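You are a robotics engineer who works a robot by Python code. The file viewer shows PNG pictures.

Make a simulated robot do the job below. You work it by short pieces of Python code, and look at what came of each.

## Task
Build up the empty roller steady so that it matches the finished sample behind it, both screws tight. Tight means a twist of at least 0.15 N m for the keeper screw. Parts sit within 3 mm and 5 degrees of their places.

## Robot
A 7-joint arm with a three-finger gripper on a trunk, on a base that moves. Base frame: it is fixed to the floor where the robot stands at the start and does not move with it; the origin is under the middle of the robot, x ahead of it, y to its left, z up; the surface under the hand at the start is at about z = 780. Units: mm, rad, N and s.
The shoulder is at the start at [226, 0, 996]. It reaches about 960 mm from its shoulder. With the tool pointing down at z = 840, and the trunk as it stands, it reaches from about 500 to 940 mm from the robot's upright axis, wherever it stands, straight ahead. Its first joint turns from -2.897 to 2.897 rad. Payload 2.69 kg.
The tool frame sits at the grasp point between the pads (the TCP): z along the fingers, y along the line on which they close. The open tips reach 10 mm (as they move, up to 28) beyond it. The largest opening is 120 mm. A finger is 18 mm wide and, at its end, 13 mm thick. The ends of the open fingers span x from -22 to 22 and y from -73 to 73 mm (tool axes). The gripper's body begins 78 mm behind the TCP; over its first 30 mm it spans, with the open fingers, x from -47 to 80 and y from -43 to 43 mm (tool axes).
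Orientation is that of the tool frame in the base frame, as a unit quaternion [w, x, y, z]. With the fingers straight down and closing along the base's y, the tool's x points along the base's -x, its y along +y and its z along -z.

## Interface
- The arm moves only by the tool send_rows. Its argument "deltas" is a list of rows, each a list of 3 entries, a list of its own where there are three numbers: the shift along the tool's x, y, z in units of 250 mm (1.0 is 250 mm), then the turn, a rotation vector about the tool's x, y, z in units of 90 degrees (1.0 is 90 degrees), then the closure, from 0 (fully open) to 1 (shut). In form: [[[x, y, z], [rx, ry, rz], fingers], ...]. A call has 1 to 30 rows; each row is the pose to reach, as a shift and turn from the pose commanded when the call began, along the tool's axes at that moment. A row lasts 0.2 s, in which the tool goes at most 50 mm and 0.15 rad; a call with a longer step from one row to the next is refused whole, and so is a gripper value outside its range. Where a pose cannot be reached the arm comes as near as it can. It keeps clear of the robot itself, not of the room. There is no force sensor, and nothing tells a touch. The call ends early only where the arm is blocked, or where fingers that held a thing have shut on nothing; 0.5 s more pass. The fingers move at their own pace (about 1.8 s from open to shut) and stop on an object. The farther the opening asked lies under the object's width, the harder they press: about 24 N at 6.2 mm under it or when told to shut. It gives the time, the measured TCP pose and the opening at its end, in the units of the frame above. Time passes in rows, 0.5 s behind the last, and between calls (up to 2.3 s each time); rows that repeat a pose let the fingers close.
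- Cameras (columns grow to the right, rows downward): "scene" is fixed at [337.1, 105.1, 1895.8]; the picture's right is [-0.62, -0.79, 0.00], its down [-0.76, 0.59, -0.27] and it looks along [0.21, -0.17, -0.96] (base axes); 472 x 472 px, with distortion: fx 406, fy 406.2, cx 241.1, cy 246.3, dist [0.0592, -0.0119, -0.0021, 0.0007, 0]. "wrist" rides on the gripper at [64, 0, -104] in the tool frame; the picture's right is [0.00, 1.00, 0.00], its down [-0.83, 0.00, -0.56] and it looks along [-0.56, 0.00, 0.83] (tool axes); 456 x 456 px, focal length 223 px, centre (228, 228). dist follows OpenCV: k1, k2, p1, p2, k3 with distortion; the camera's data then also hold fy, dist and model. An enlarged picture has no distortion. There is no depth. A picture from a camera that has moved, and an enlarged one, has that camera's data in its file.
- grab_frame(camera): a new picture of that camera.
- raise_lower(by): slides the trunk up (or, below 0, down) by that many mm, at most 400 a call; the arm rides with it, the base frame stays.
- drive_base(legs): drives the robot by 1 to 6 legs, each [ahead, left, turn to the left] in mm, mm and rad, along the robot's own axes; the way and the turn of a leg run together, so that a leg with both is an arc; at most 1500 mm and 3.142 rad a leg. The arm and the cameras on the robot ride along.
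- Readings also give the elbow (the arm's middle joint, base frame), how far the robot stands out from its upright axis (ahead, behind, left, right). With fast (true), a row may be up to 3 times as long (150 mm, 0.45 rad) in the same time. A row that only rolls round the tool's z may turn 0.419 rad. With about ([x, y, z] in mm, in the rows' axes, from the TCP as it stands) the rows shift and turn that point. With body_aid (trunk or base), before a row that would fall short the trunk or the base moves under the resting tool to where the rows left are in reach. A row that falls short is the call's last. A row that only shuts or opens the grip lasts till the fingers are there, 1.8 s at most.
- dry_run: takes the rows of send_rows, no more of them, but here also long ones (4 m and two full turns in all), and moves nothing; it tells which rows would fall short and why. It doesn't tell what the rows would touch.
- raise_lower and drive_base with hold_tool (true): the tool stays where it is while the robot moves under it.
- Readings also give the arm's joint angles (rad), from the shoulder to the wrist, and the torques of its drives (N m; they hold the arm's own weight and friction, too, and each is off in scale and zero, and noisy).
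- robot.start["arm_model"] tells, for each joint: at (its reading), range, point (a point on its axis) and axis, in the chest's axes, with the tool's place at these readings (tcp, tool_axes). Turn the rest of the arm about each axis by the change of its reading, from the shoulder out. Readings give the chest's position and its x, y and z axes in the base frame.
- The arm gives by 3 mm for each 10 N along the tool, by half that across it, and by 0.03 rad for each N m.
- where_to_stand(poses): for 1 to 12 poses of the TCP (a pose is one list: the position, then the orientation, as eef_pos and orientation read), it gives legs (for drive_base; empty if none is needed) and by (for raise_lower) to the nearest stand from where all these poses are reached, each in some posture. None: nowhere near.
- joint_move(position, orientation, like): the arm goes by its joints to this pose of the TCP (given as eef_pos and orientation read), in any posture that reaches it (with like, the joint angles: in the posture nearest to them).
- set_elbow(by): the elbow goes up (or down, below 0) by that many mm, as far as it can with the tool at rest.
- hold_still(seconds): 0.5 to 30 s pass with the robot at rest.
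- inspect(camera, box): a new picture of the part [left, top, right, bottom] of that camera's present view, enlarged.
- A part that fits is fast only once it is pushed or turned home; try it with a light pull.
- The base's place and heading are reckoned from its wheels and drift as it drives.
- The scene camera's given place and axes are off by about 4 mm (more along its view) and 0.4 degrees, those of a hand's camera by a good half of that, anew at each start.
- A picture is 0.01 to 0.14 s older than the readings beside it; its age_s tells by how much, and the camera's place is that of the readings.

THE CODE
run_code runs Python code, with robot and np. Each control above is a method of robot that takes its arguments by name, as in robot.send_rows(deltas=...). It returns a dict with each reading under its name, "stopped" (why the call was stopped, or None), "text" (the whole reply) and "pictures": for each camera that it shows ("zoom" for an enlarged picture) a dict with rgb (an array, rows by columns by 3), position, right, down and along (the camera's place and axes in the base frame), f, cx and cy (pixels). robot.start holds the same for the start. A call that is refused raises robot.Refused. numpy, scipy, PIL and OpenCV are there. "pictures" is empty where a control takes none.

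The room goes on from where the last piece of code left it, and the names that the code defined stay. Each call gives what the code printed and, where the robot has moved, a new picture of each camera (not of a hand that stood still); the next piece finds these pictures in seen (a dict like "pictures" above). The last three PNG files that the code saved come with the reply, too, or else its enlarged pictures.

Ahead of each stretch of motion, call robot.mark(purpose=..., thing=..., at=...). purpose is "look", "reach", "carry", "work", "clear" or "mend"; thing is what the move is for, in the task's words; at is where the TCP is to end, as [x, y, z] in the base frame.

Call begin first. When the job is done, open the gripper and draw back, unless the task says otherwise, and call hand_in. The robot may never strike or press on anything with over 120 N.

Request:
begin()

```text
The code runs in /workdir/runs/start0.
time: 0.0
eef_pos: [524.4, 184.1, 1032.7]
orientation: [0.0, 0.0, 1.0, 0.0]
opening: 119.9
joint angles: [0.543, 1.89, -0.983, 2.016, -0.998, 1.918, -1.468]
joint torques: [-0.58, 13.93, 8.13, -3.2, 0.09, -0.19, -0.18]
elbow: [531.5, -149.0, 1129.5]
trunk travel left (down, up): [-573.0, 40.0]
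robot x, y, heading: [-2.0, 3.2, 0.001]
stands out: [607.0, 306.0, 306.0, 306.0]
chest position: [126.2, -0.6, 996.8]
chest axes: [[1.0, 0.0, 0.0], [0.0, 1.0, 0.0], [0.0, 0.0, 1.0]]
at 0 s; pictures: scene, wrist
```

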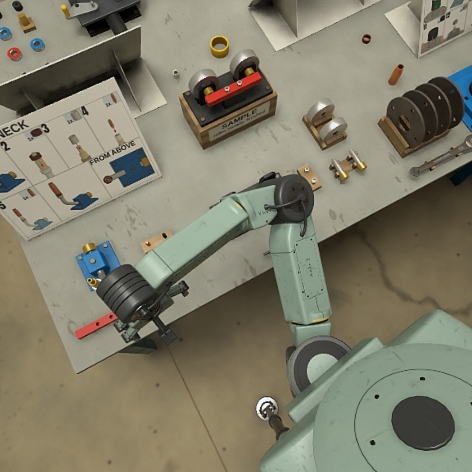

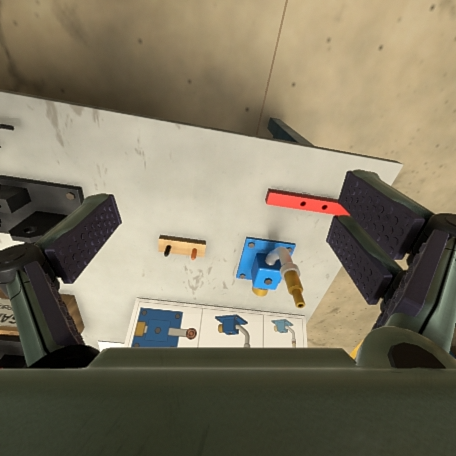

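```python
from PIL import Image
import cv2
print(robot.start.keys())
print(robot.start['arm_model'])
def save(p,name,scale=1):
    im=Image.fromarray(np.asarray(p['rgb']).astype(np.uint8))
    if scale!=1: im=im.resize((int(im.width*scale),int(im.height*scale)),Image.LANCZOS)
    im.save(name)
for k,v in robot.start['pictures'].items():
    print(k,{a:b for a,b in v.items() if a!='rgb'})
r=robot.inspect(camera='scene',box=[170,30,290,150]); z1=r['pictures']['zoom']; print(z1['rgb'].shape,{a:b for a,b in z1.items() if a!='rgb'})
save(z1,'a.png',2)
r=robot.inspect(camera='scene',box=[270,85,390,205]); z2=r['pictures']['zoom']; save(z2,'b.png',2)
save(robot.start['pictures']['scene'],'c.png',2.2)
```

```text
dict_keys(['stopped', 'text', 'time', 'eef_pos', 'orientation', 'opening', 'joint angles', 'joint torques', 'elbow', 'trunk travel left (down, up)', 'robot x, y, heading', 'stands out', 'chest position', 'chest axes', 'pictures', 'arm_model'])
{'at': [0.54297, 1.88949, -0.98227, 2.01568, -0.99815, 1.91812, -1.46782], 'range': [[-2.86234, 2.86234], [-1.15192, 2.16421], [-2.56563, 2.56563], [0.03491, 2.56563], [-2.86234, 2.86234], [-2.00713, 2.00713], [-3.00197, 3.00197]], 'point': [[100.0, 0.0, 100.0], [100.0, 0.0, 0.0], [187.8, -53.0, 33.8], [402.6, -148.3, 131.4], [421.6, -44.0, 188.7], [398.0, 184.9, 272.2], [398.0, 184.9, 202.2]], 'axis': [[0.0, 0.0, -1.0], [-0.5166, -0.8562, 0.0], [0.8131, -0.4906, 0.3134], [-0.51, -0.3407, 0.7898], [-0.0966, 0.9351, 0.341], [-0.9947, -0.1026, -0.0005], [0.0004, 0.0008, -1.0]], 'slides': [False, False, False, False, False, False, False], 'tcp': [398.1, 185.0, 36.8], 'tool_axes': [[-1.0, 0.0002, -0.0004], [0.0002, 1.0, 0.0008], [0.0004, 0.0008, -1.0]]}
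scene {'position': array([ 337.1,  105.1, 1895.8]), 'right': array([-0.6176, -0.7865,  0.    ]), 'down': array([-0.7571,  0.5946, -0.2706]), 'along': array([ 0.2129, -0.1672, -0.9627]), 'f': 406.0, 'cx': 241.1, 'cy': 246.3, 'fy': 406.2, 'dist': array([ 0.0592, -0.0119, -0.0021,  0.0007,  0.    ]), 'model': 'radial', 'age_s': 0.054}
wrist {'position': array([ 458.9,  184.7, 1138.4]), 'right': array([-0.0038,  1.    ,  0.0011]), 'down': array([0.8316, 0.0025, 0.5554]), 'along': array([ 0.5554,  0.003 , -0.8316]), 'f': 223.1, 'cx': 228.0, 'cy': 228.0, 'age_s': 0.052}
(472, 472, 3) {'position': array([ 337.1,  105.1, 1895.8]), 'right': array([-0.6176, -0.7865,  0.    ]), 'down': array([-0.7571,  0.5946, -0.2706]), 'along': array([ 0.2129, -0.1672, -0.9627]), 'f': 1605.7, 'cx': 279.6, 'cy': 844.8, 'age_s': 0.054}
at 0 s; pictures: a.png, b.png, c.png
```

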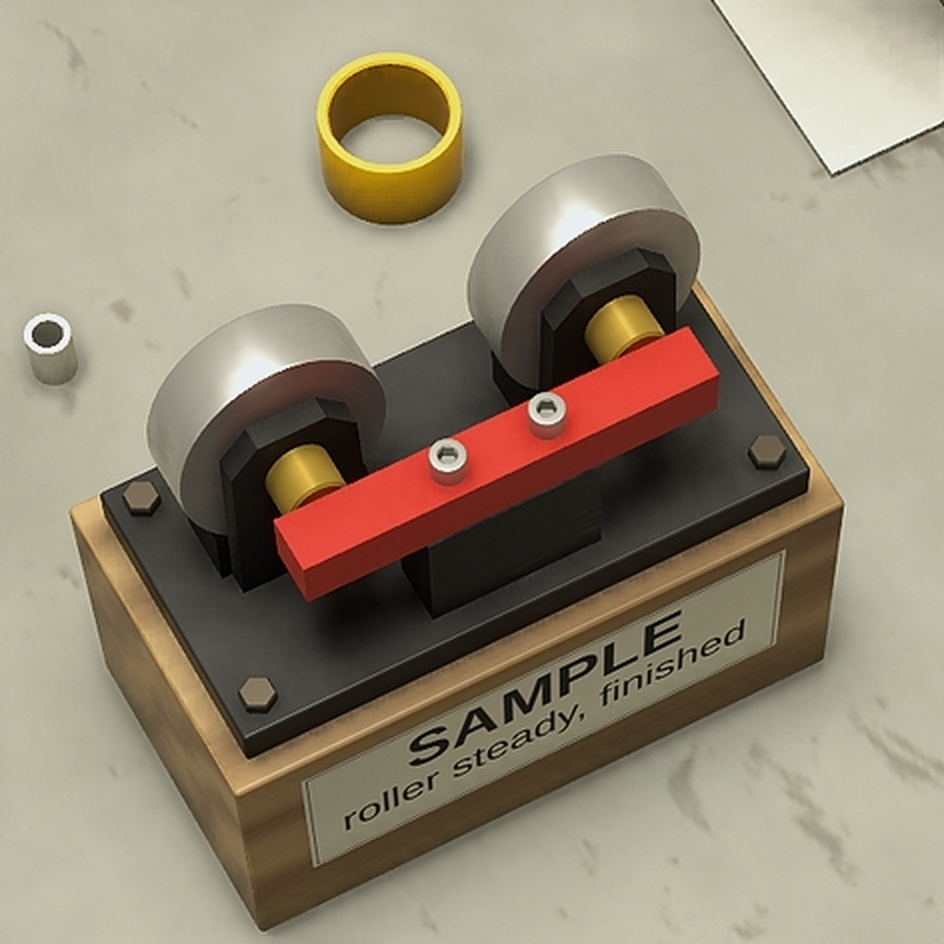

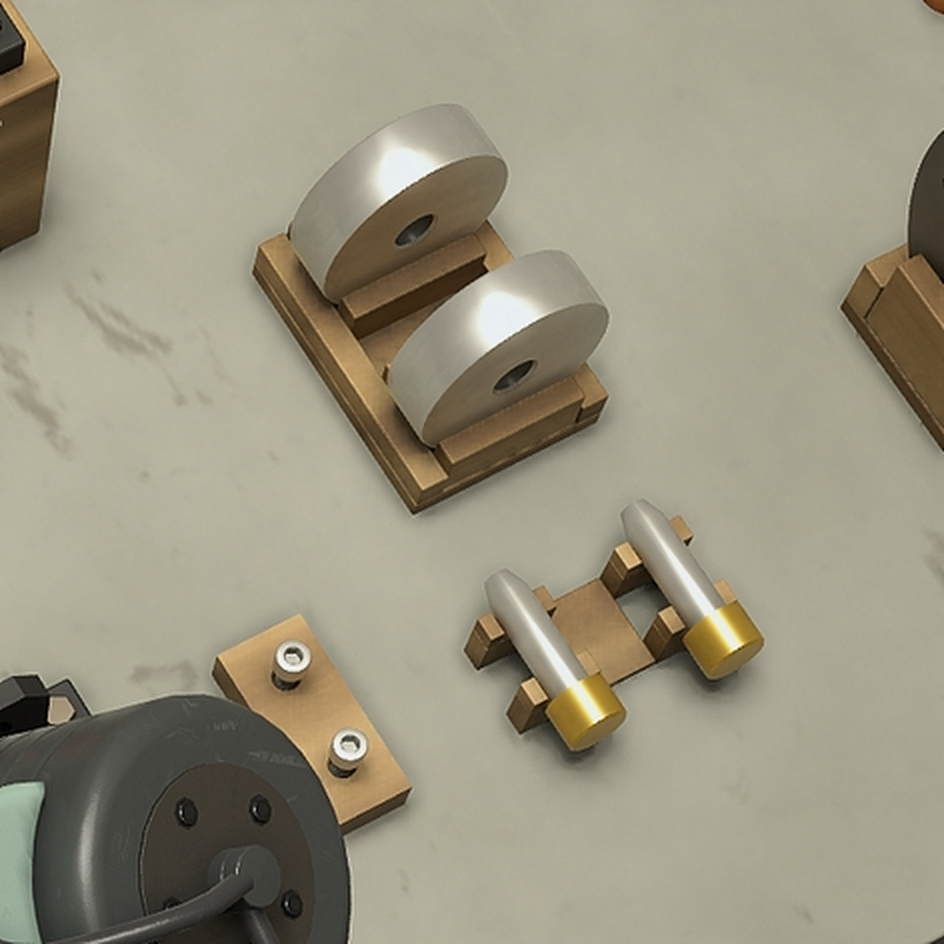

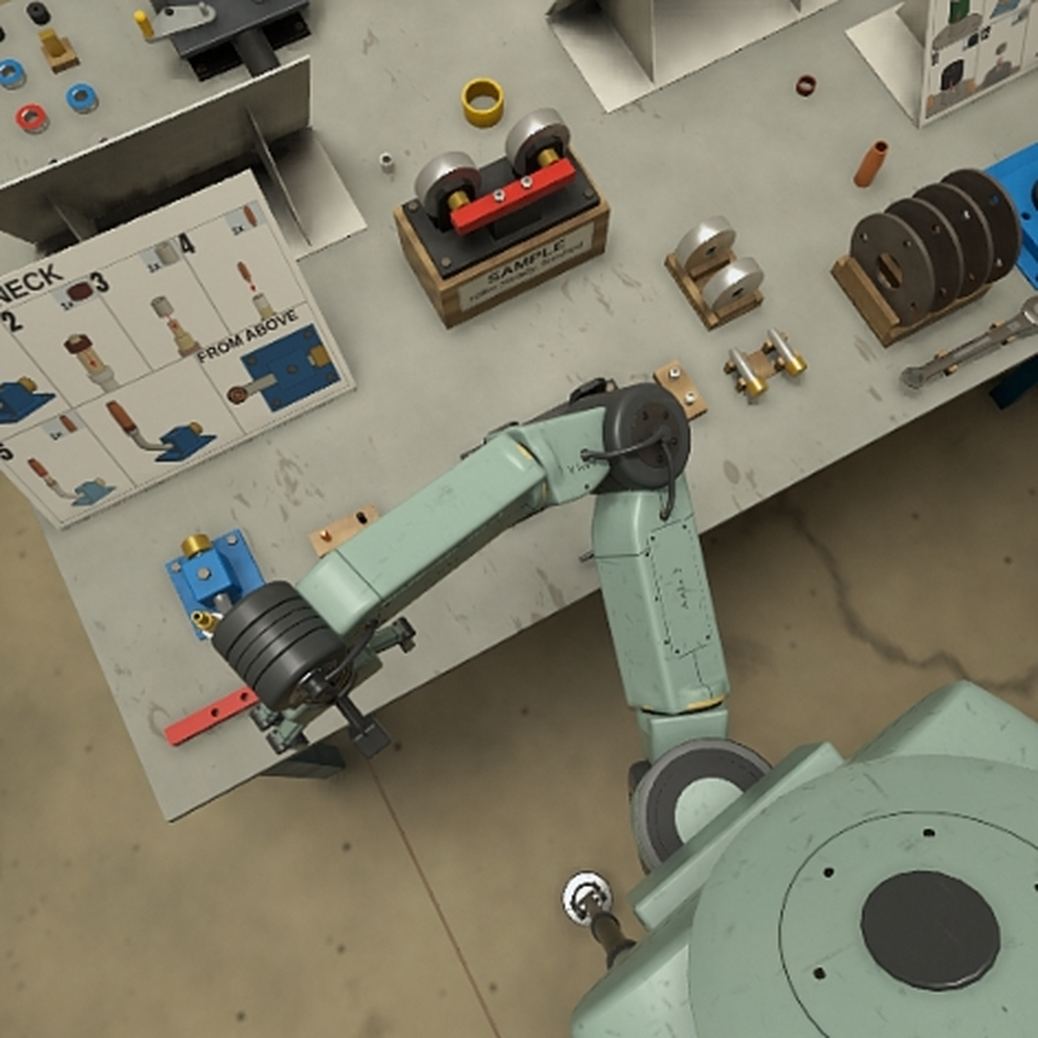

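```python
def zoom(cam,box,name,scale=2):
    r=robot.inspect(camera=cam,box=[int(round(b)) for b in box]); z=r['pictures']['zoom']; save(z,name,scale); return z
z3=zoom('scene',[200,160,320,280],'a.png')
z4=zoom('wrist',[0,100,160,260],'b.png')
z5=zoom('wrist',[240,150,380,290],'c.png')
```

```text
at 0 s; pictures: a.png, b.png, c.png
```

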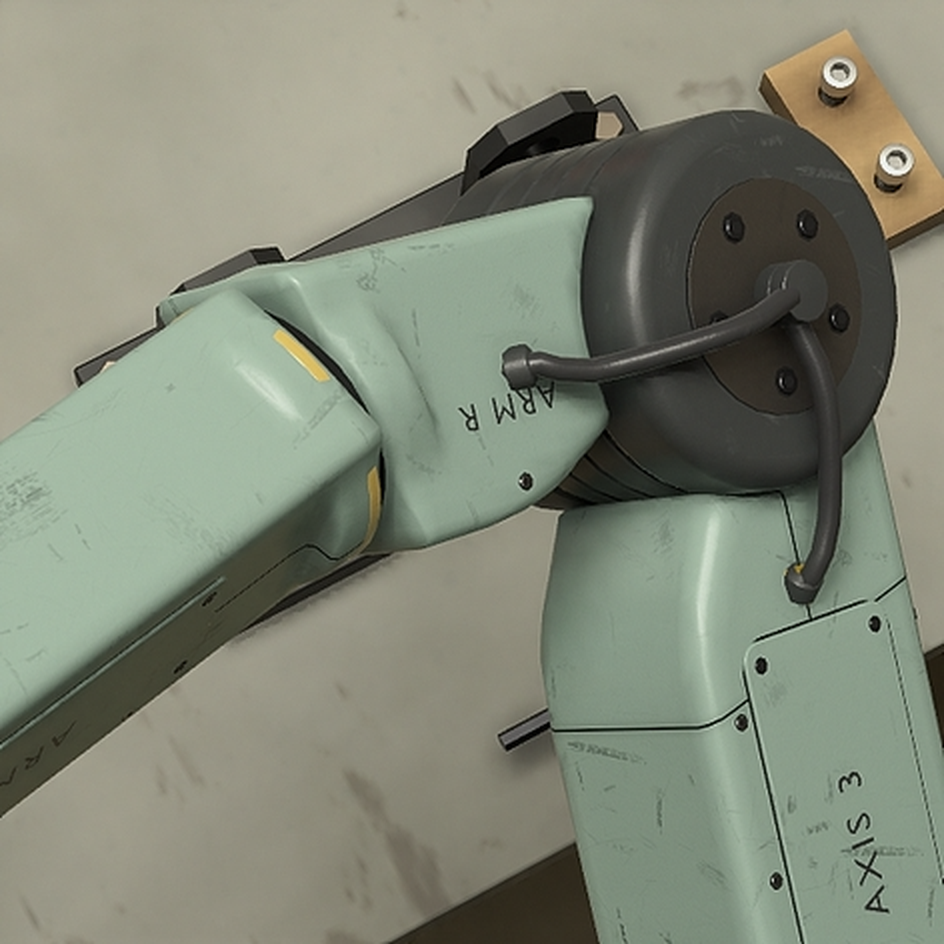

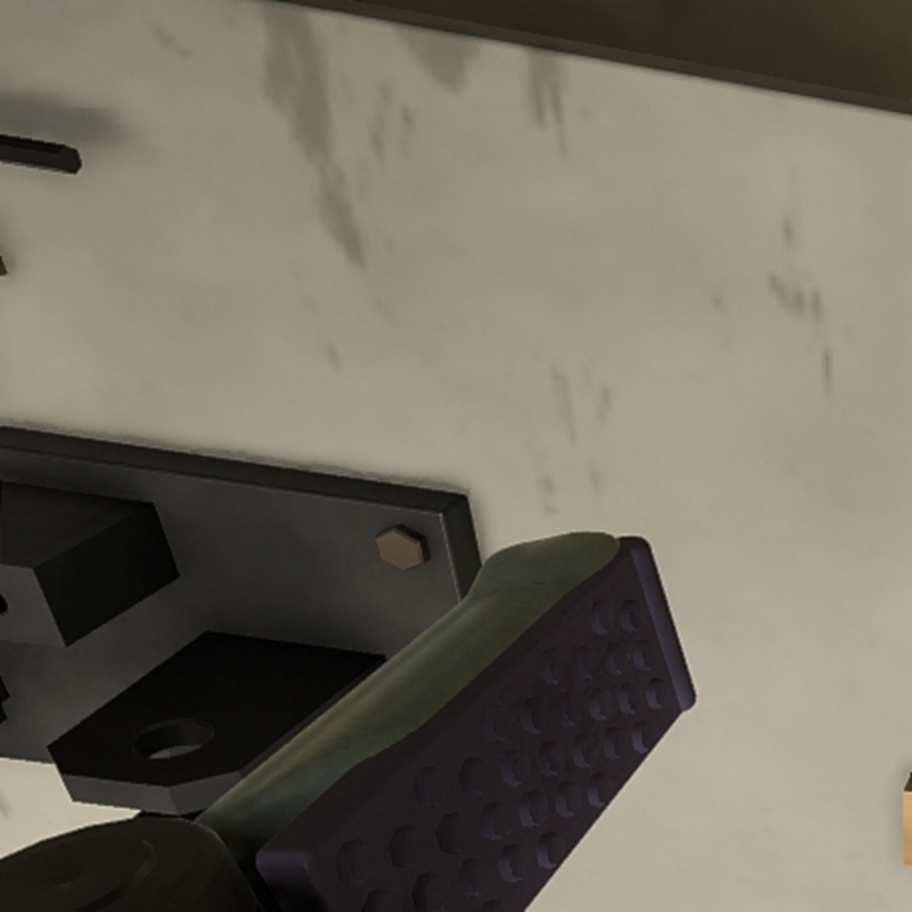

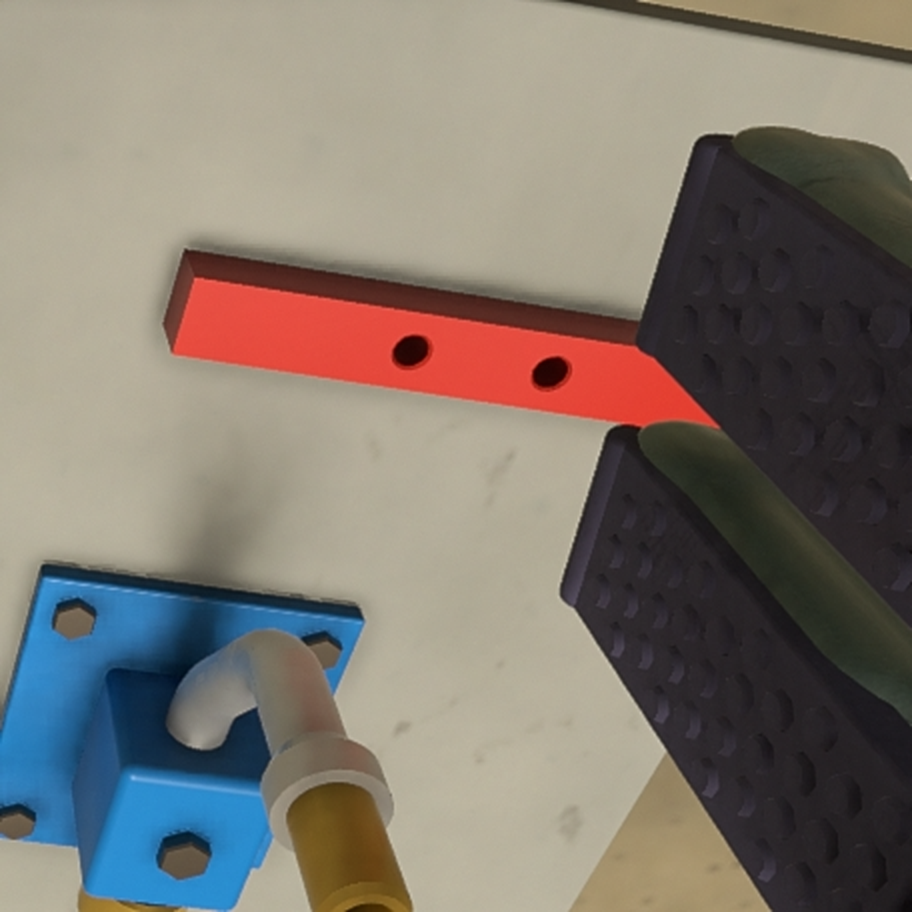

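```python
from scipy.spatial.transform import Rotation as Rot
np.set_printoptions(precision=2,suppress=True)
def ray(p,u,v,s=1):
    # u,v in saved picture coords with scale s
    u=(u+0.5)/s-0.5; v=(v+0.5)/s-0.5
    if 'dist' in p:
        K=np.array([[p['f'],0,p['cx']],[0,p['fy'],p['cy']],[0,0,1]])
        x,y=cv2.undistortPoints(np.array([[[u,v]]],float),K,np.array(p['dist'])).ravel()
    else:
        x=(u-p['cx'])/p['f']; y=(v-p['cy'])/p['f']
    d=x*np.array(p['right'])+y*np.array(p['down'])+np.array(p['along'])
    return np.array(p['position'],float),d/np.linalg.norm(d)
def onz(p,u,v,z,s=1):
    o,d=ray(p,u,v,s); return o+d*(z-o[2])/d[2]
def proj(p,P,s=1):
    P=np.atleast_2d(P)-p['position']
    x=P@p['right']/(P@p['along']); y=P@p['down']/(P@p['along'])
    if 'dist' in p:
        k1,k2,p1,p2,k3=p['dist']; r2=x*x+y*y; k=1+k1*r2+k2*r2**2
        x,y=x*k+2*p1*x*y+p2*(r2+2*x*x), y*k+p1*(r2+2*y*y)+2*p2*x*y
    uv=np.c_[x*p['f']+p['cx'],y*p.get('fy',p['f'])+p['cy']]
    return (uv+0.5)*s-0.5
def tri(rays):
    A=np.zeros((3,3));b=np.zeros(3)
    for o,d in rays:
        M=np.eye(3)-np.outer(d,d);A+=M;b+=M@o
    X=np.linalg.solve(A,b)
    return X,[float(np.linalg.norm(np.cross(X-o,d))) for o,d in rays]
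S0=robot.start['pictures']['scene']; W0=robot.start['pictures']['wrist']
print('sample box bottom', onz(z1,265,930,780,2), onz(z1,825,655,780,2), onz(z1,107,668,780,2))
print('table edge', onz(S0,170,820,780,2.2), onz(S0,1037,355,780,2.2), onz(S0,0,425,780,2.2))
print('roller rack', onz(z2,417,513,780,2), onz(z2,603,418,780,2), onz(z2,254,277,780,2))
print('screws', onz(z2,293,657,815,2), onz(z2,350,747,815,2))
print('pins', onz(z2,600,730,805,2), onz(z2,498,577,805,2), onz(z2,737,657,805,2), onz(z2,635,507,805,2))
print('key', tri([ray(z3,502,741,2),ray(z4,78,160,2)]))
print('base corner', onz(z4,467,494,780,2), onz(z4,0,427,780,2))
print('keeper', onz(z5,412,352,792,2), onz(z5,551,373,792,2))
z6=zoom('scene',[65,285,145,365],'a.png')
z7=zoom('scene',[185,45,265,125],'b.png')
z8=zoom('scene',[295,90,375,170],'c.png')
```

```text
sample box bottom [ 894.31 -187.63  780.  ] [ 854.43 -435.07  780.  ] [1025.65 -207.49  780.  ]
table edge [579.2  456.79 780.  ] [ 368.3  -786.75  780.  ] [1143.08  364.18  780.  ]
roller rack [ 667.91 -469.64  780.  ] [ 654.18 -553.6   780.  ] [ 785.42 -487.37  780.  ]
screws [ 641.34 -376.78  815.  ] [ 601.1  -369.64  815.  ]
pins [ 551.71 -451.09  805.  ] [ 621.71 -463.02  805.  ] [ 542.25 -511.01  805.  ] [ 611.66 -523.03  805.  ]
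key (array([ 520.93, -121.74,  793.24]), [2.5734988939614203, 2.5734988939615637])
base corner [613.49 -65.34 780.  ] [ 592.98 -194.09  780.  ]
keeper [639.44 316.75 792.  ] [645.68 355.51 792.  ]
at 0 s; pictures: a.png, b.png, c.png
```

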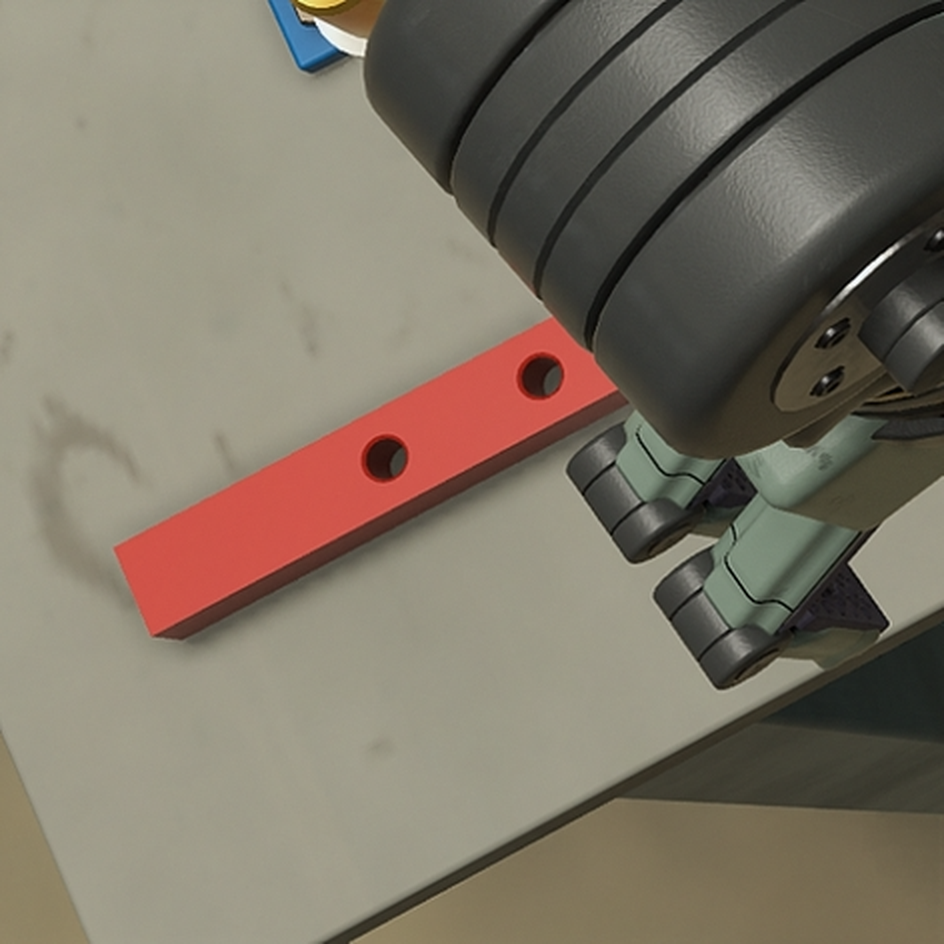

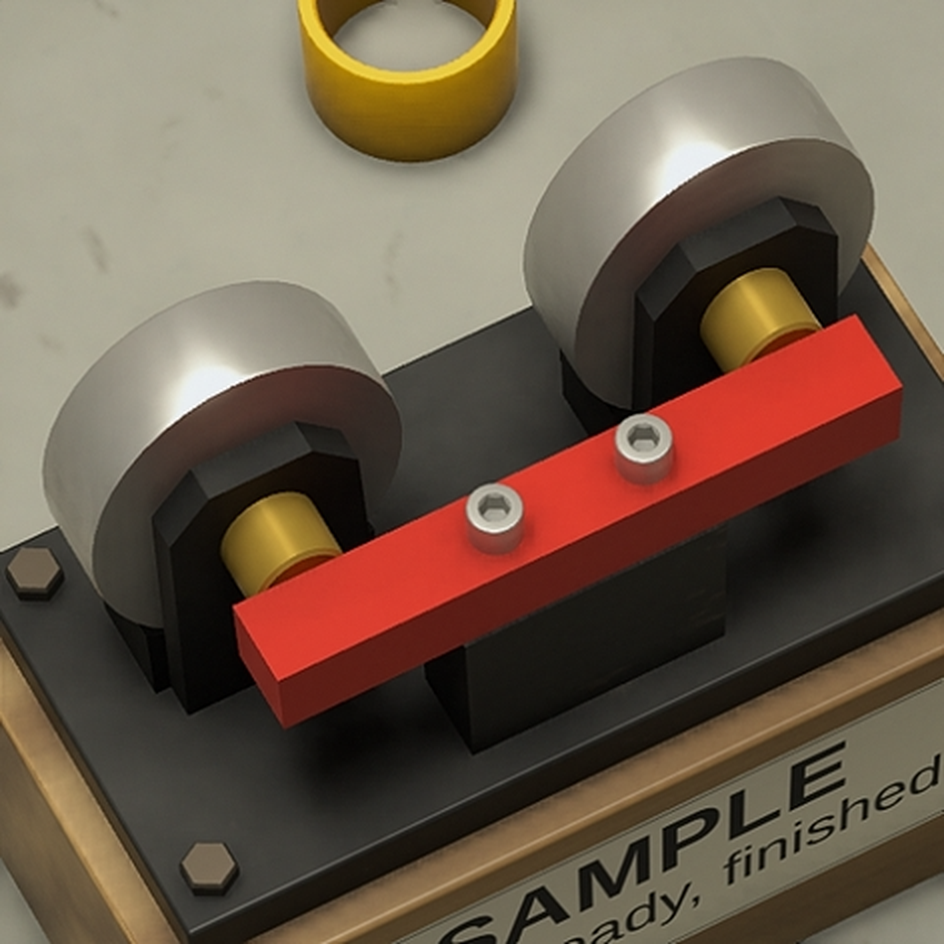

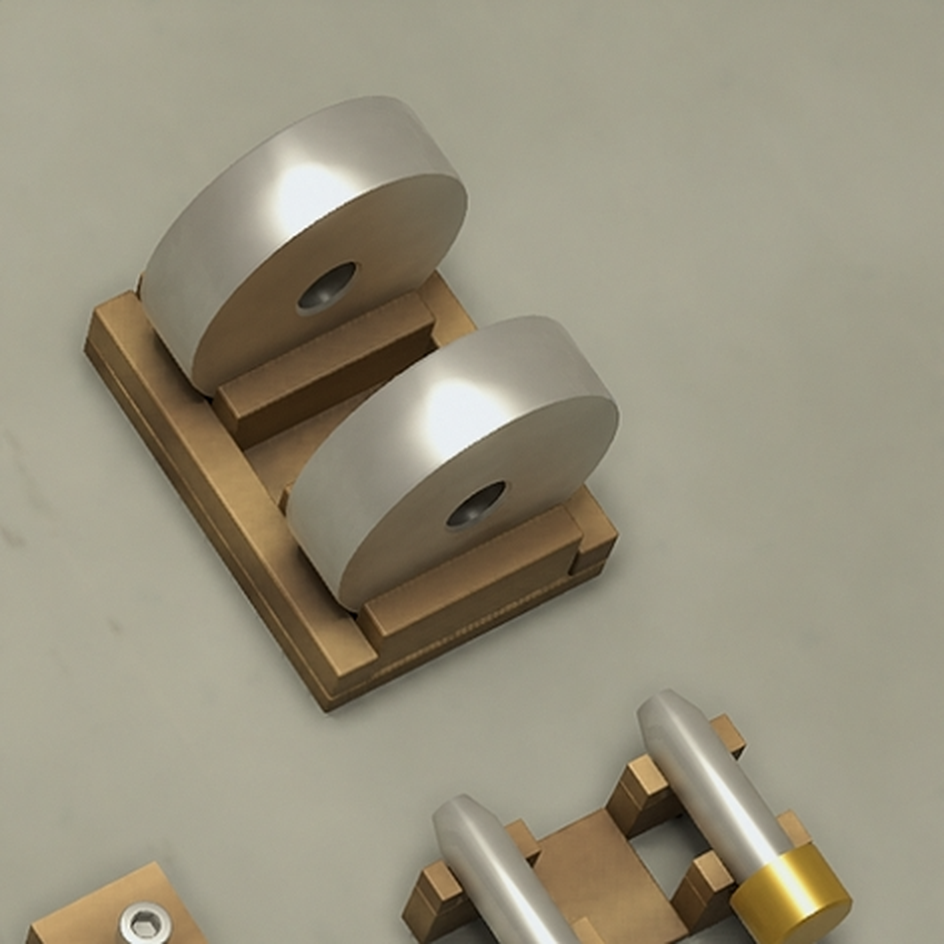

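```python
z9=zoom('scene',[220,320,370,470],'a.png',1.5)
z10=zoom('scene',[295,130,375,210],'b.png')
z11=zoom('wrist',[0,0,456,456],'c.png',2)
th=np.radians(-9.6)
e1=np.array([np.cos(th),np.sin(th),0]); e2=np.array([-np.sin(th),np.cos(th),0]); e3=np.array([0,0,1.])
Rdown=np.diag([-1.,1,-1])
def Rz(a): return Rot.from_rotvec([0,0,a]).as_matrix()
def q_of(R): 
    q=Rot.from_matrix(R).as_quat(); return [float(q[3]),float(q[0]),float(q[1]),float(q[2])]
def R_of(q): return Rot.from_quat([q[1],q[2],q[3],q[0]]).as_matrix()
R0=Rz(th)@Rdown
poses=[[760,-527,825]+q_of(R0),[760,-527,930]+q_of(R0),[540,-511,805]+q_of(R0),[642,336,795]+q_of(Rz(np.pi/2)@R0),[520,-170,800]+q_of(Rz(np.pi/2)@R0),[620,-190,850]+q_of(R0),[560,-115,850]+q_of(R0)]
print(robot.where_to_stand(poses=poses)['text'])
```

```text
legs: [[150.0, -225.0, 0.0]]
by: -200.0
at 0 s; pictures: scene, wrist, a.png, b.png, c.png
```

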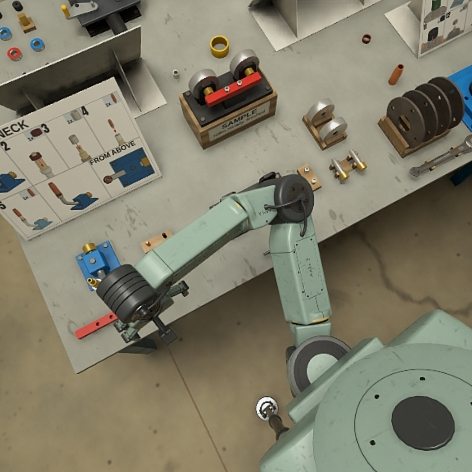

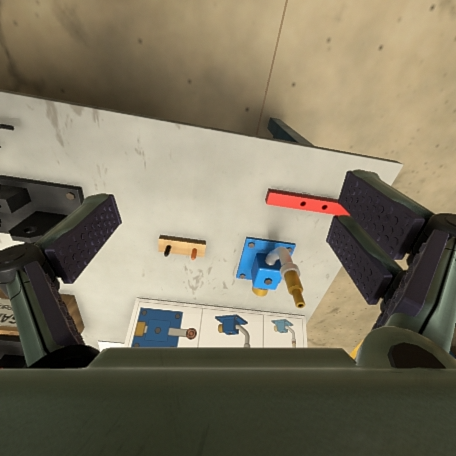

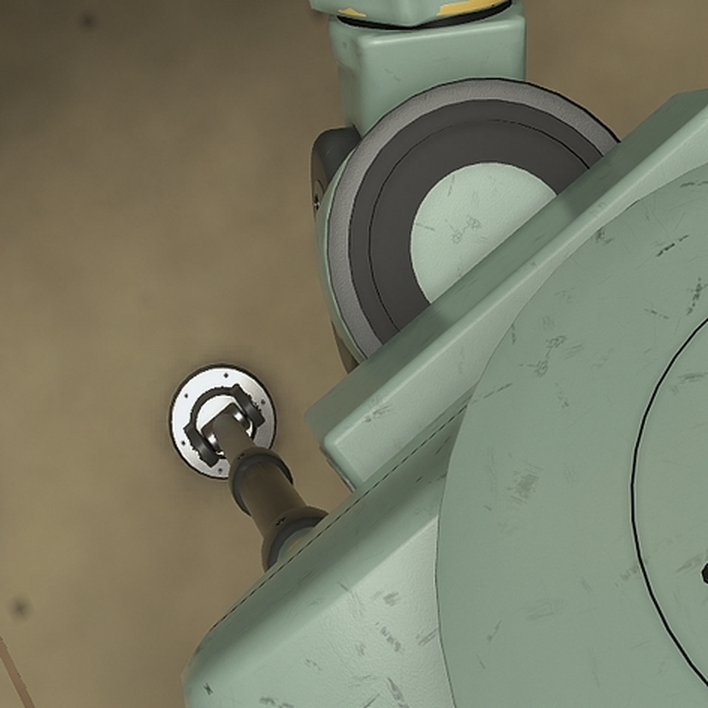

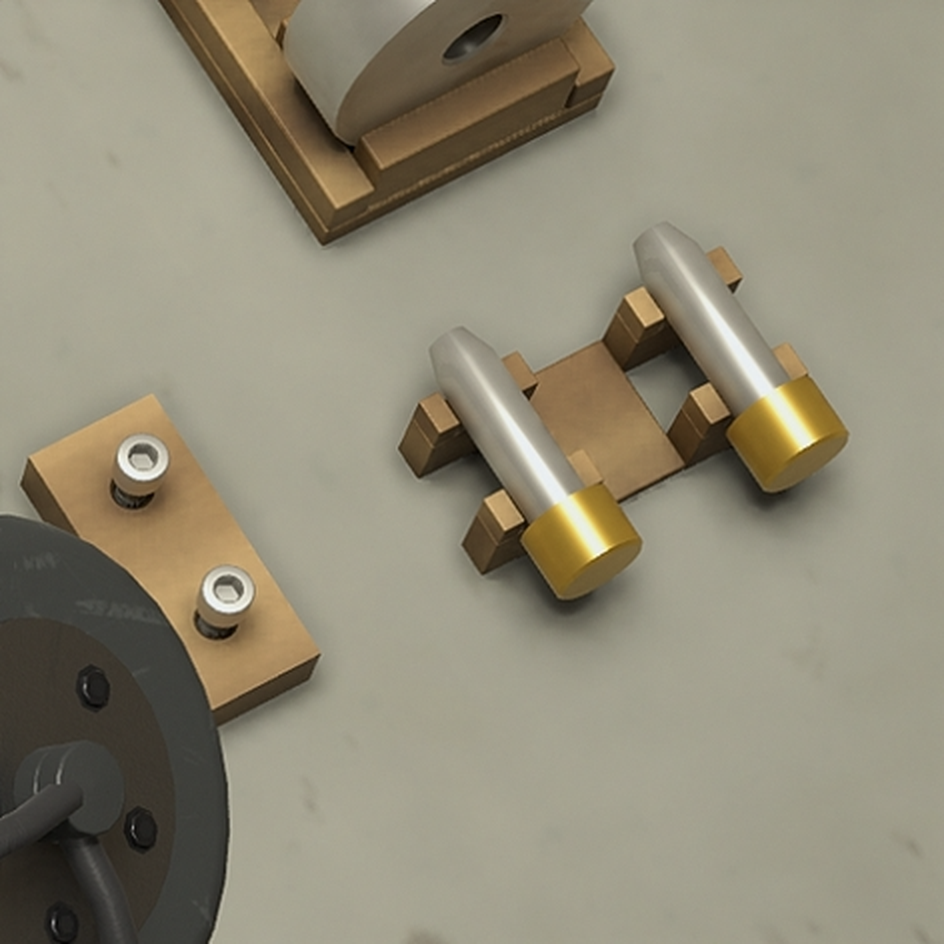

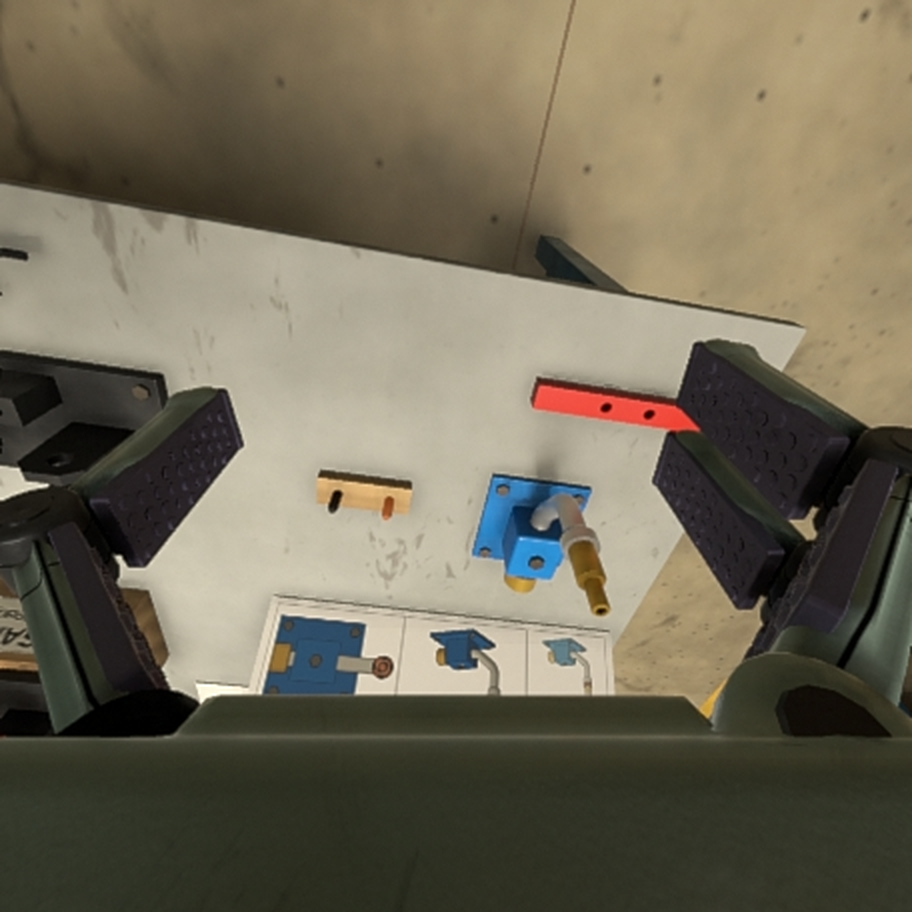

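```python
from scipy.optimize import least_squares
AM=robot.start['arm_model']; qa=np.array(AM['at']); rng=np.array(AM['range']); PT=np.array(AM['point']); AX=np.array(AM['axis']); AX/=np.linalg.norm(AX,axis=1)[:,None]
def fk(q,chest=np.array([126.2,-0.6,996.8]),full=False):
    R=np.eye(3);t=np.zeros(3);pts=[]
    for i in range(7):
        pts.append(R@PT[i]+t+chest)
        Ri=Rot.from_rotvec(AX[i]*(q[i]-qa[i])).as_matrix(); ti=PT[i]-Ri@PT[i]
        t=R@ti+t; R=R@Ri
    p=R@np.array(AM['tcp'])+t+chest; Rt=R@np.array(AM['tool_axes']).T
    return (p,Rt,np.array(pts)) if full else (p,Rt)
def ik(p,R,q0,chest):
    def f(q):
        pp,RR=fk(q,chest); return np.r_[pp-p,300*Rot.from_matrix(RR@R.T).as_rotvec(),0.5*(q-q0)]
    s=least_squares(f,np.clip(q0,rng[:,0]+1e-3,rng[:,1]-1e-3),bounds=(rng[:,0],rng[:,1]))
    return s.x,np.linalg.norm(s.fun[:6])
for b in [(0,-130),(0,-170),(30,-150),(-20,-170)]:
    ch=np.array([126.2+b[0],b[1],996.8]); print(b)
    for P in poses+[[642,336,795]+q_of(Rz(-np.pi/2)@R0),[620,-190,850]+q_of(Rz(-np.pi/2)@R0),[620,-190,850]+q_of(Rz(np.pi/2)@R0)]:
        q,e=ik(np.array(P[:3]),R_of(P[3:]),qa,ch); print(P[:3],q,round(e,1),fk(q,ch,True)[2][3])
for i,P in enumerate(poses): print(P[:3],robot.where_to_stand(poses=[P])['text'].replace('\n',' '))
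```

```text
(0, -130)
[760, -527, 825] [ 1.18  1.64 -1.5   1.11 -1.57  1.65 -3.  ] 21.0 [ 394.7  -448.95 1023.39]
[760, -527, 930] [ 1.15  1.73 -1.34  1.05 -1.57  1.82 -3.  ] 29.8 [ 401.44 -439.59 1062.17]
[540, -511, 805] [ 1.79  1.55 -1.45  1.83 -1.55  1.69 -2.94] 0.0 [ 181.77 -488.96  995.33]
[642, 336, 795] [-0.2   1.6  -1.53  1.31 -1.57  1.62 -3.  ] 14.7 [ 572.07  -25.03 1010.3 ]
[520, -170, 800] [ 1.13  1.33 -1.3   2.57 -1.51  2.01 -3.  ] 70.5 [ 407.8  -433.22  919.93]
[620, -190, 850] [ 1.2   1.56 -1.31  2.14 -1.44  1.79 -2.03] 0.0 [ 387.24 -453.84 1001.55]
[560, -115, 850] [ 1.11  1.55 -1.28  2.34 -1.38  1.79 -1.72] 0.0 [ 417.86 -436.72 1001.1 ]
[642, 336, 795] [-0.22  1.62 -1.55  1.25 -1.53  1.61  0.06] 0.0 [ 569.65  -18.02 1014.98]
[620, -190, 850] [ 1.23  1.69 -1.39  2.14 -1.37  1.66 -0.48] 0.0 [ 377.13 -455.03 1045.82]
[620, -190, 850] [ 1.02  1.45 -1.21  2.33 -1.48  2.01 -3.  ] 116.6 [ 443.61 -417.3   964.85]
(0, -170)
[760, -527, 825] [ 1.16  1.63 -1.49  1.13 -1.55  1.67 -2.99] 0.0 [ 402.76 -484.63 1022.52]
[760, -527, 930] [ 1.11  1.72 -1.31  1.05 -1.57  1.86 -3.  ] 6.5 [ 413.56 -473.   1059.36]
[540, -511, 805] [ 1.79  1.54 -1.44  1.94 -1.55  1.71 -2.83] 0.0 [ 182.1  -528.96  991.07]
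[642, 336, 795] [-0.3   1.62 -1.54  1.19 -1.57  1.59 -3.  ] 23.1 [ 558.93  -29.19 1013.72]
[520, -170, 800] [ 1.06  1.3  -1.3   2.54 -1.53  2.01 -3.  ] 46.5 [ 427.5  -457.09  908.02]
[620, -190, 850] [ 1.11  1.57 -1.32  2.15 -1.43  1.78 -1.92] 0.0 [ 415.83 -477.86 1006.23]
[560, -115, 850] [ 0.99  1.58 -1.3   2.33 -1.37  1.76 -1.62] 0.0 [ 452.12 -452.11 1011.04]
[642, 336, 795] [-0.35  1.62 -1.55  1.07 -1.54  1.61  0.01] 0.0 [ 552.04  -13.91 1013.87]
[620, -190, 850] [ 1.14  1.71 -1.4   2.15 -1.35  1.64 -0.38] 0.0 [ 404.94 -479.12 1054.45]
[620, -190, 850] [ 0.94  1.43 -1.21  2.3  -1.49  2.01 -3.  ] 95.0 [ 463.35 -440.49  959.12]
(30, -150)
[760, -527, 825] [ 1.25  1.61 -1.46  1.22 -1.57  1.69 -3.  ] 1.2 [ 403.4  -479.8  1016.54]
[760, -527, 930] [ 1.21  1.7  -1.29  1.14 -1.57  1.87 -3.  ] 8.5 [ 414.89 -469.87 1054.5 ]
[540, -511, 805] [ 1.87  1.54 -1.43  1.95 -1.55  1.71 -2.89] 0.0 [ 182.02 -503.92  988.92]
[642, 336, 795] [-0.26  1.59 -1.51  1.28 -1.57  1.64 -3.  ] 1.3 [ 594.51  -22.42 1006.53]
[520, -170, 800] [ 1.11  1.31 -1.29  2.57 -1.46  2.01 -3.  ] 50.6 [ 443.31 -448.48  914.79]
[620, -190, 850] [ 1.21  1.54 -1.29  2.24 -1.42  1.8  -1.93] 0.0 [ 415.43 -474.77  996.65]
[560, -115, 850] [ 1.08  1.56 -1.26  2.43 -1.35  1.78 -1.6 ] 0.0 [ 456.27 -451.29 1001.97]
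[642, 336, 795] [-0.26  1.62 -1.55  1.27 -1.53  1.61  0.13] 0.0 [ 594.04  -22.16 1015.43]
[620, -190, 850] [ 1.25  1.7  -1.37  2.24 -1.34  1.64 -0.39] 0.0 [ 401.84 -476.48 1051.82]
[620, -190, 850] [ 1.02  1.43 -1.2   2.38 -1.44  2.01 -3.  ] 92.6 [ 471.82 -437.96  959.22]
(-20, -170)
[760, -527, 825] [ 1.1   1.63 -1.48  1.06 -1.57  1.67 -3.  ] 5.1 [ 400.76 -473.95 1021.01]
[760, -527, 930] [ 1.07  1.73 -1.34  0.99 -1.57  1.84 -3.  ] 14.0 [ 407.67 -462.99 1063.09]
[540, -511, 805] [ 1.74  1.55 -1.44  1.89 -1.55  1.7  -2.82] 0.0 [ 181.82 -530.87  993.93]
[642, 336, 795] [-0.29  1.63 -1.56  1.18 -1.57  1.57 -3.  ] 34.5 [ 539.99  -32.14 1016.94]
[520, -170, 800] [ 1.02  1.31 -1.3   2.5  -1.54  2.01 -3.  ] 54.8 [ 417.04 -451.34  911.82]
[620, -190, 850] [ 1.08  1.58 -1.33  2.09 -1.44  1.77 -1.95] 0.0 [ 405.67 -471.43 1010.05]
[560, -115, 850] [ 0.97  1.59 -1.31  2.27 -1.39  1.76 -1.66] 0.0 [ 437.57 -447.54 1013.05]
[642, 336, 795] [-0.37  1.61 -1.55  0.98 -1.55  1.62 -0.05] 0.0 [ 528.68   -7.03 1013.46]
[620, -190, 850] [ 1.11  1.71 -1.41  2.09 -1.37  1.64 -0.41] 0.0 [ 396.53 -472.46 1052.64]
[620, -190, 850] [ 0.92  1.44 -1.22  2.25 -1.51  2.01 -3.  ] 104.2 [ 450.35 -434.45  960.94]
[760, -527, 825] legs: [[150.0, -150.0, 0.0]] by: 0.0
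[760, -527, 930] legs: [[150.0, -150.0, 0.0]] by: 0.0
[540, -511, 805] legs: [[0.0, -75.0, 0.0]] by: 0.0
[642, 336, 795] legs: [] by: 0.0
[520, -170, 800] legs: [] by: 0.0
[620, -190, 850] legs: [] by: 0.0
[560, -115, 850] legs: [] by: 0.0
at 0 s; pictures: scene, wrist
```

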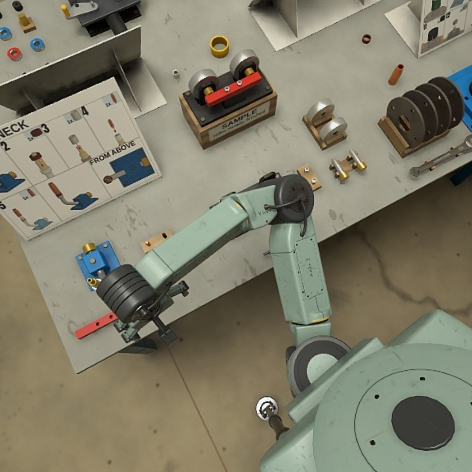

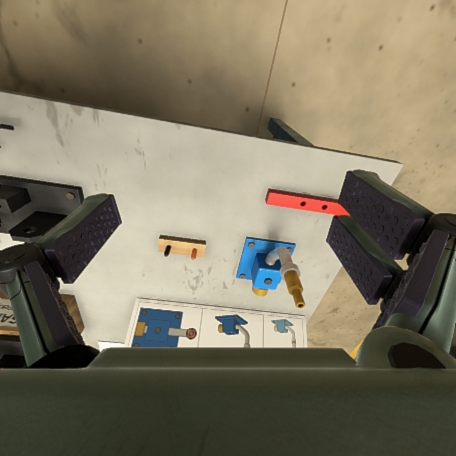

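```python
robot.mark(purpose='reach',thing='roller',at=[534,-16,1033])
r=robot.drive_base(legs=[[8,-203,0]])
print(r['text'])
S1=robot.grab_frame(camera='scene')['pictures']['scene']; W1=robot.grab_frame(camera='wrist')['pictures']['wrist']
print(S1['position'],W1['position'])
w1a=zoom('wrist',[0,60,228,288],'a.png',2)
```

```text
time: 2.4
eef_pos: [533.4, -14.3, 1033.1]
orientation: [0.0, 0.001, 1.0, 0.0]
opening: 119.9
joint angles: [0.543, 1.89, -0.983, 2.016, -0.998, 1.918, -1.468]
joint torques: [-0.66, 14.53, 8.09, -3.45, 0.08, -0.16, -0.21]
elbow: [536.6, -344.9, 1126.0]
trunk travel left (down, up): [-573.0, 40.0]
robot x, y, heading: [7.3, -197.9, -0.004]
stands out: [607.0, 306.0, 306.0, 306.0]
chest position: [135.3, -199.1, 996.1]
chest axes: [[1.0, -0.0026, -0.0001], [0.0026, 1.0, 0.0001], [0.0001, -0.0001, 1.0]]
[ 337.1  105.1 1895.8] [ 468.3  -15.1 1138.9]
at 2 s; pictures: scene, wrist, a.png
```

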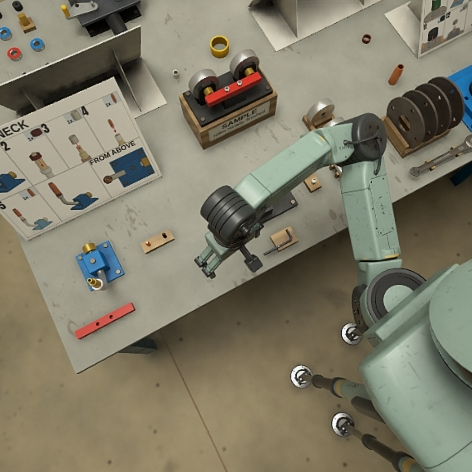

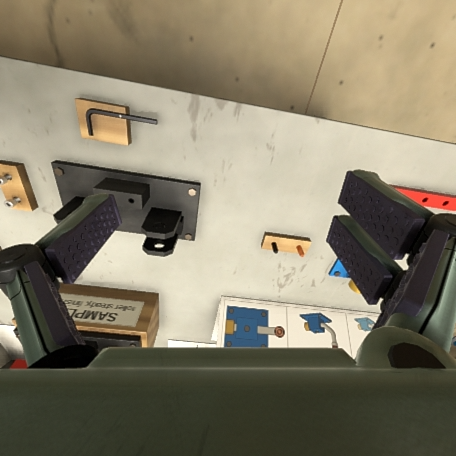

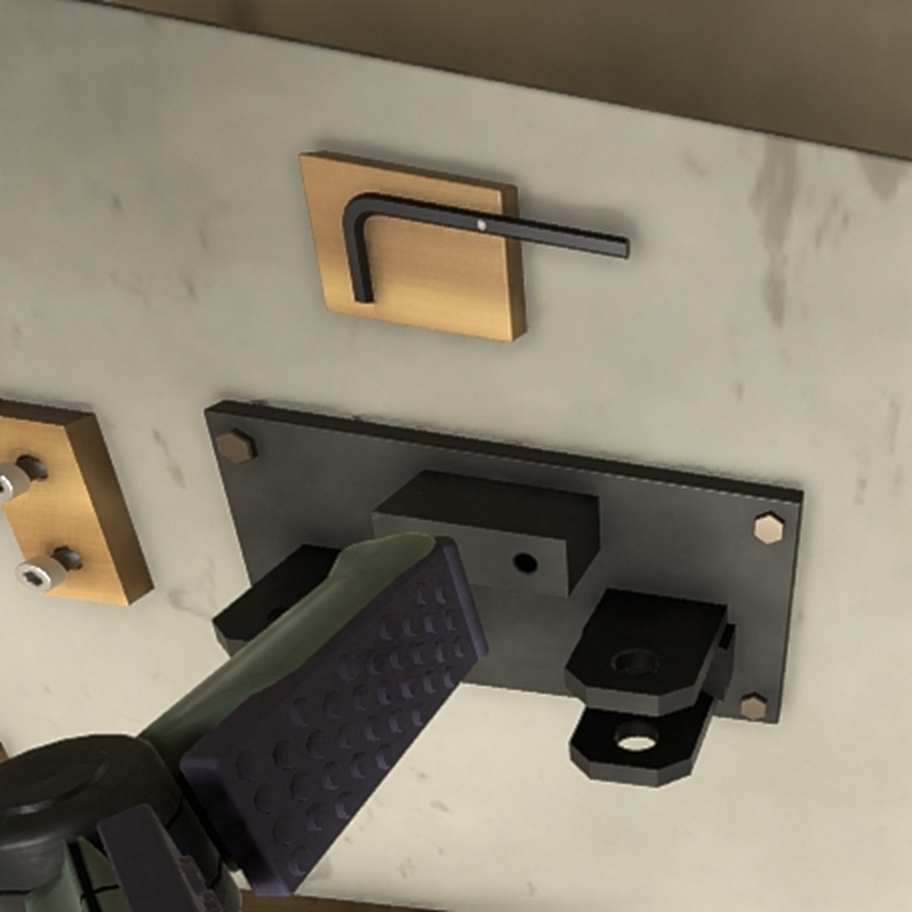

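```python
from scipy.spatial.transform import Slerp
from PIL import ImageDraw
last=r
cmdP=np.array([533.3,-14.6,1033.1]); cmdR=Rz(-0.002)@Rdown; cmdG=0.0
LOG=[]
def G(op): return float(np.clip(1-op/120,0,1))
def make_rows(seq):
    rows=[]
    for P,R,g in seq:
        d=cmdR.T@(np.array(P)-cmdP)/250; w=Rot.from_matrix(cmdR.T@R).as_rotvec()/(np.pi/2)
        rows.append([[float(x) for x in d],[float(x) for x in w],float(g)])
    return rows
def report(r):
    Rm=R_of(r['orientation'])
    print('t',r['time'],'stop',r['stopped'],'pos',r['eef_pos'],'err',np.array(r['eef_pos'])-cmdP,'rot err mrad',1000*Rot.from_matrix(Rm@cmdR.T).as_rotvec(),'open',r['opening'])
    print('  q',r['joint angles'],'tau',r['joint torques'])
def send(seq,**kw):
    global cmdP,cmdR,cmdG,last
    for i in range(0,len(seq),30):
        s=seq[i:i+30]
        r=robot.send_rows(deltas=make_rows(s),**kw); last=r
        cmdP,cmdR,cmdG=np.array(s[-1][0],float),s[-1][1].copy(),s[-1][2]
        LOG.append(dict(P=cmdP.copy(),R=cmdR.copy(),g=cmdG,r={k:v for k,v in r.items() if k!='pictures'},cam={k:v for k,v in r['pictures'].get('wrist',{}).items() if k!='rgb'}))
        report(r)
        if r['stopped']: print(r['text']); break
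    return r
def path(wps,v=42,w=0.13,blend=30,acc=14,vend=None):
    """wps: list of (P,R,g); corners are rounded; v: mm per row"""
    Ps=[cmdP]+[np.array(x[0],float) for x in wps]; Rs=[cmdR]+[x[1] for x in wps]; gs=[cmdG]+[x[2] for x in wps]
    L=[max(np.linalg.norm(Ps[i+1]-Ps[i]),Rot.from_matrix(Rs[i].T@Rs[i+1]).magnitude()*v/w,1e-3) for i in range(len(wps))]
    s=np.r_[0,np.cumsum(L)]; T=s[-1]; sl=Slerp(s,Rot.from_matrix(np.array(Rs))); Pa=np.array(Ps)
    lin=lambda x:np.array([np.interp(x,s,Pa[:,k]) for k in range(3)])
    def pos(x):
        for i in range(1,len(wps)):
            b=blend[i-1] if hasattr(blend,'__len__') else blend
            b=min(b,L[i-1]/2,L[i]/2)
            if abs(x-s[i])<b:
                t=(x-s[i]+b)/(2*b); return (1-t)**2*lin(s[i]-b)+2*t*(1-t)*Pa[i]+t*t*lin(s[i]+b)
        return lin(x)
    n=1; a2=vend or acc
    while True:
        st=np.array([min(v,acc*(k+1),a2*(n-k)) for k in range(n)],float)
        if st.sum()>=T: break
        n+=1
    xs=np.minimum(np.cumsum(st)*T/st.sum(),T)
    return [(pos(x),sl(x).as_matrix(),float(np.interp(x,s,gs))) for x in xs]
def go(wps,**kw): return send(path(wps,**kw))
def grip(g,n=1): return send([(cmdP,cmdR,g)]*n)
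def mosaic(cam='wrist',box=(0,0,456,380),t=76):
    """high-resolution view out of enlarged tiles"""
    tiles=[]
    for y in range(box[1],box[3],t):
        for x in range(box[0],box[2],t):
            tiles.append(robot.inspect(camera=cam,box=[x,y,x+t,y+t])['pictures']['zoom'])
    return tiles
import time
t0=time.time(); T1=mosaic('wrist',(0,76,228,304)); print(time.time()-t0)
for t in T1[:4]: print({k:v for k,v in t.items() if k!='rgb'})
T1k=mosaic('wrist',(380,152,456,228))
zk=zoom('scene',[65,280,145,360],'a.png')
robot.mark(purpose='reach',thing='roller',at=[690,-515,830])
r=go([([590,-195,985],R0,0)])
w2=zoom('wrist',[0,0,456,456],'b.png',2)
```

```text
2.3087222576141357
{'position': array([ 468.3,  -15.1, 1138.9]), 'right': array([-0.,  1.,  0.]), 'down': array([0.83, 0.  , 0.56]), 'along': array([ 0.56,  0.  , -0.83]), 'f': 1338.5, 'cx': 1368.0, 'cy': 912.0, 'age_s': 0.027}
{'position': array([ 468.3,  -15.1, 1138.9]), 'right': array([-0.,  1.,  0.]), 'down': array([0.83, 0.  , 0.56]), 'along': array([ 0.56,  0.  , -0.83]), 'f': 1338.5, 'cx': 912.0, 'cy': 912.0, 'age_s': 0.027}
{'position': array([ 468.3,  -15.1, 1138.9]), 'right': array([-0.,  1.,  0.]), 'down': array([0.83, 0.  , 0.56]), 'along': array([ 0.56,  0.  , -0.83]), 'f': 1338.5, 'cx': 456.0, 'cy': 912.0, 'age_s': 0.027}
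{'position': array([ 468.3,  -15.1, 1138.9]), 'right': array([-0.,  1.,  0.]), 'down': array([0.83, 0.  , 0.56]), 'along': array([ 0.56,  0.  , -0.83]), 'f': 1338.5, 'cx': 1368.0, 'cy': 456.0, 'age_s': 0.027}
t 4.2 stop None pos [589.8, -195.4, 983.3] err [-0.2 -0.4 -1.7] rot err mrad [ 1.99 -0.17  1.44] open 119.9
  q [1.124, 1.864, -1.089, 2.101, -1.058, 1.808, -1.864] tau [-0.78, 14.3, 8.59, -2.77, -0.01, -0.15, -0.13]
at 4 s; pictures: scene, wrist, a.png, b.png
```

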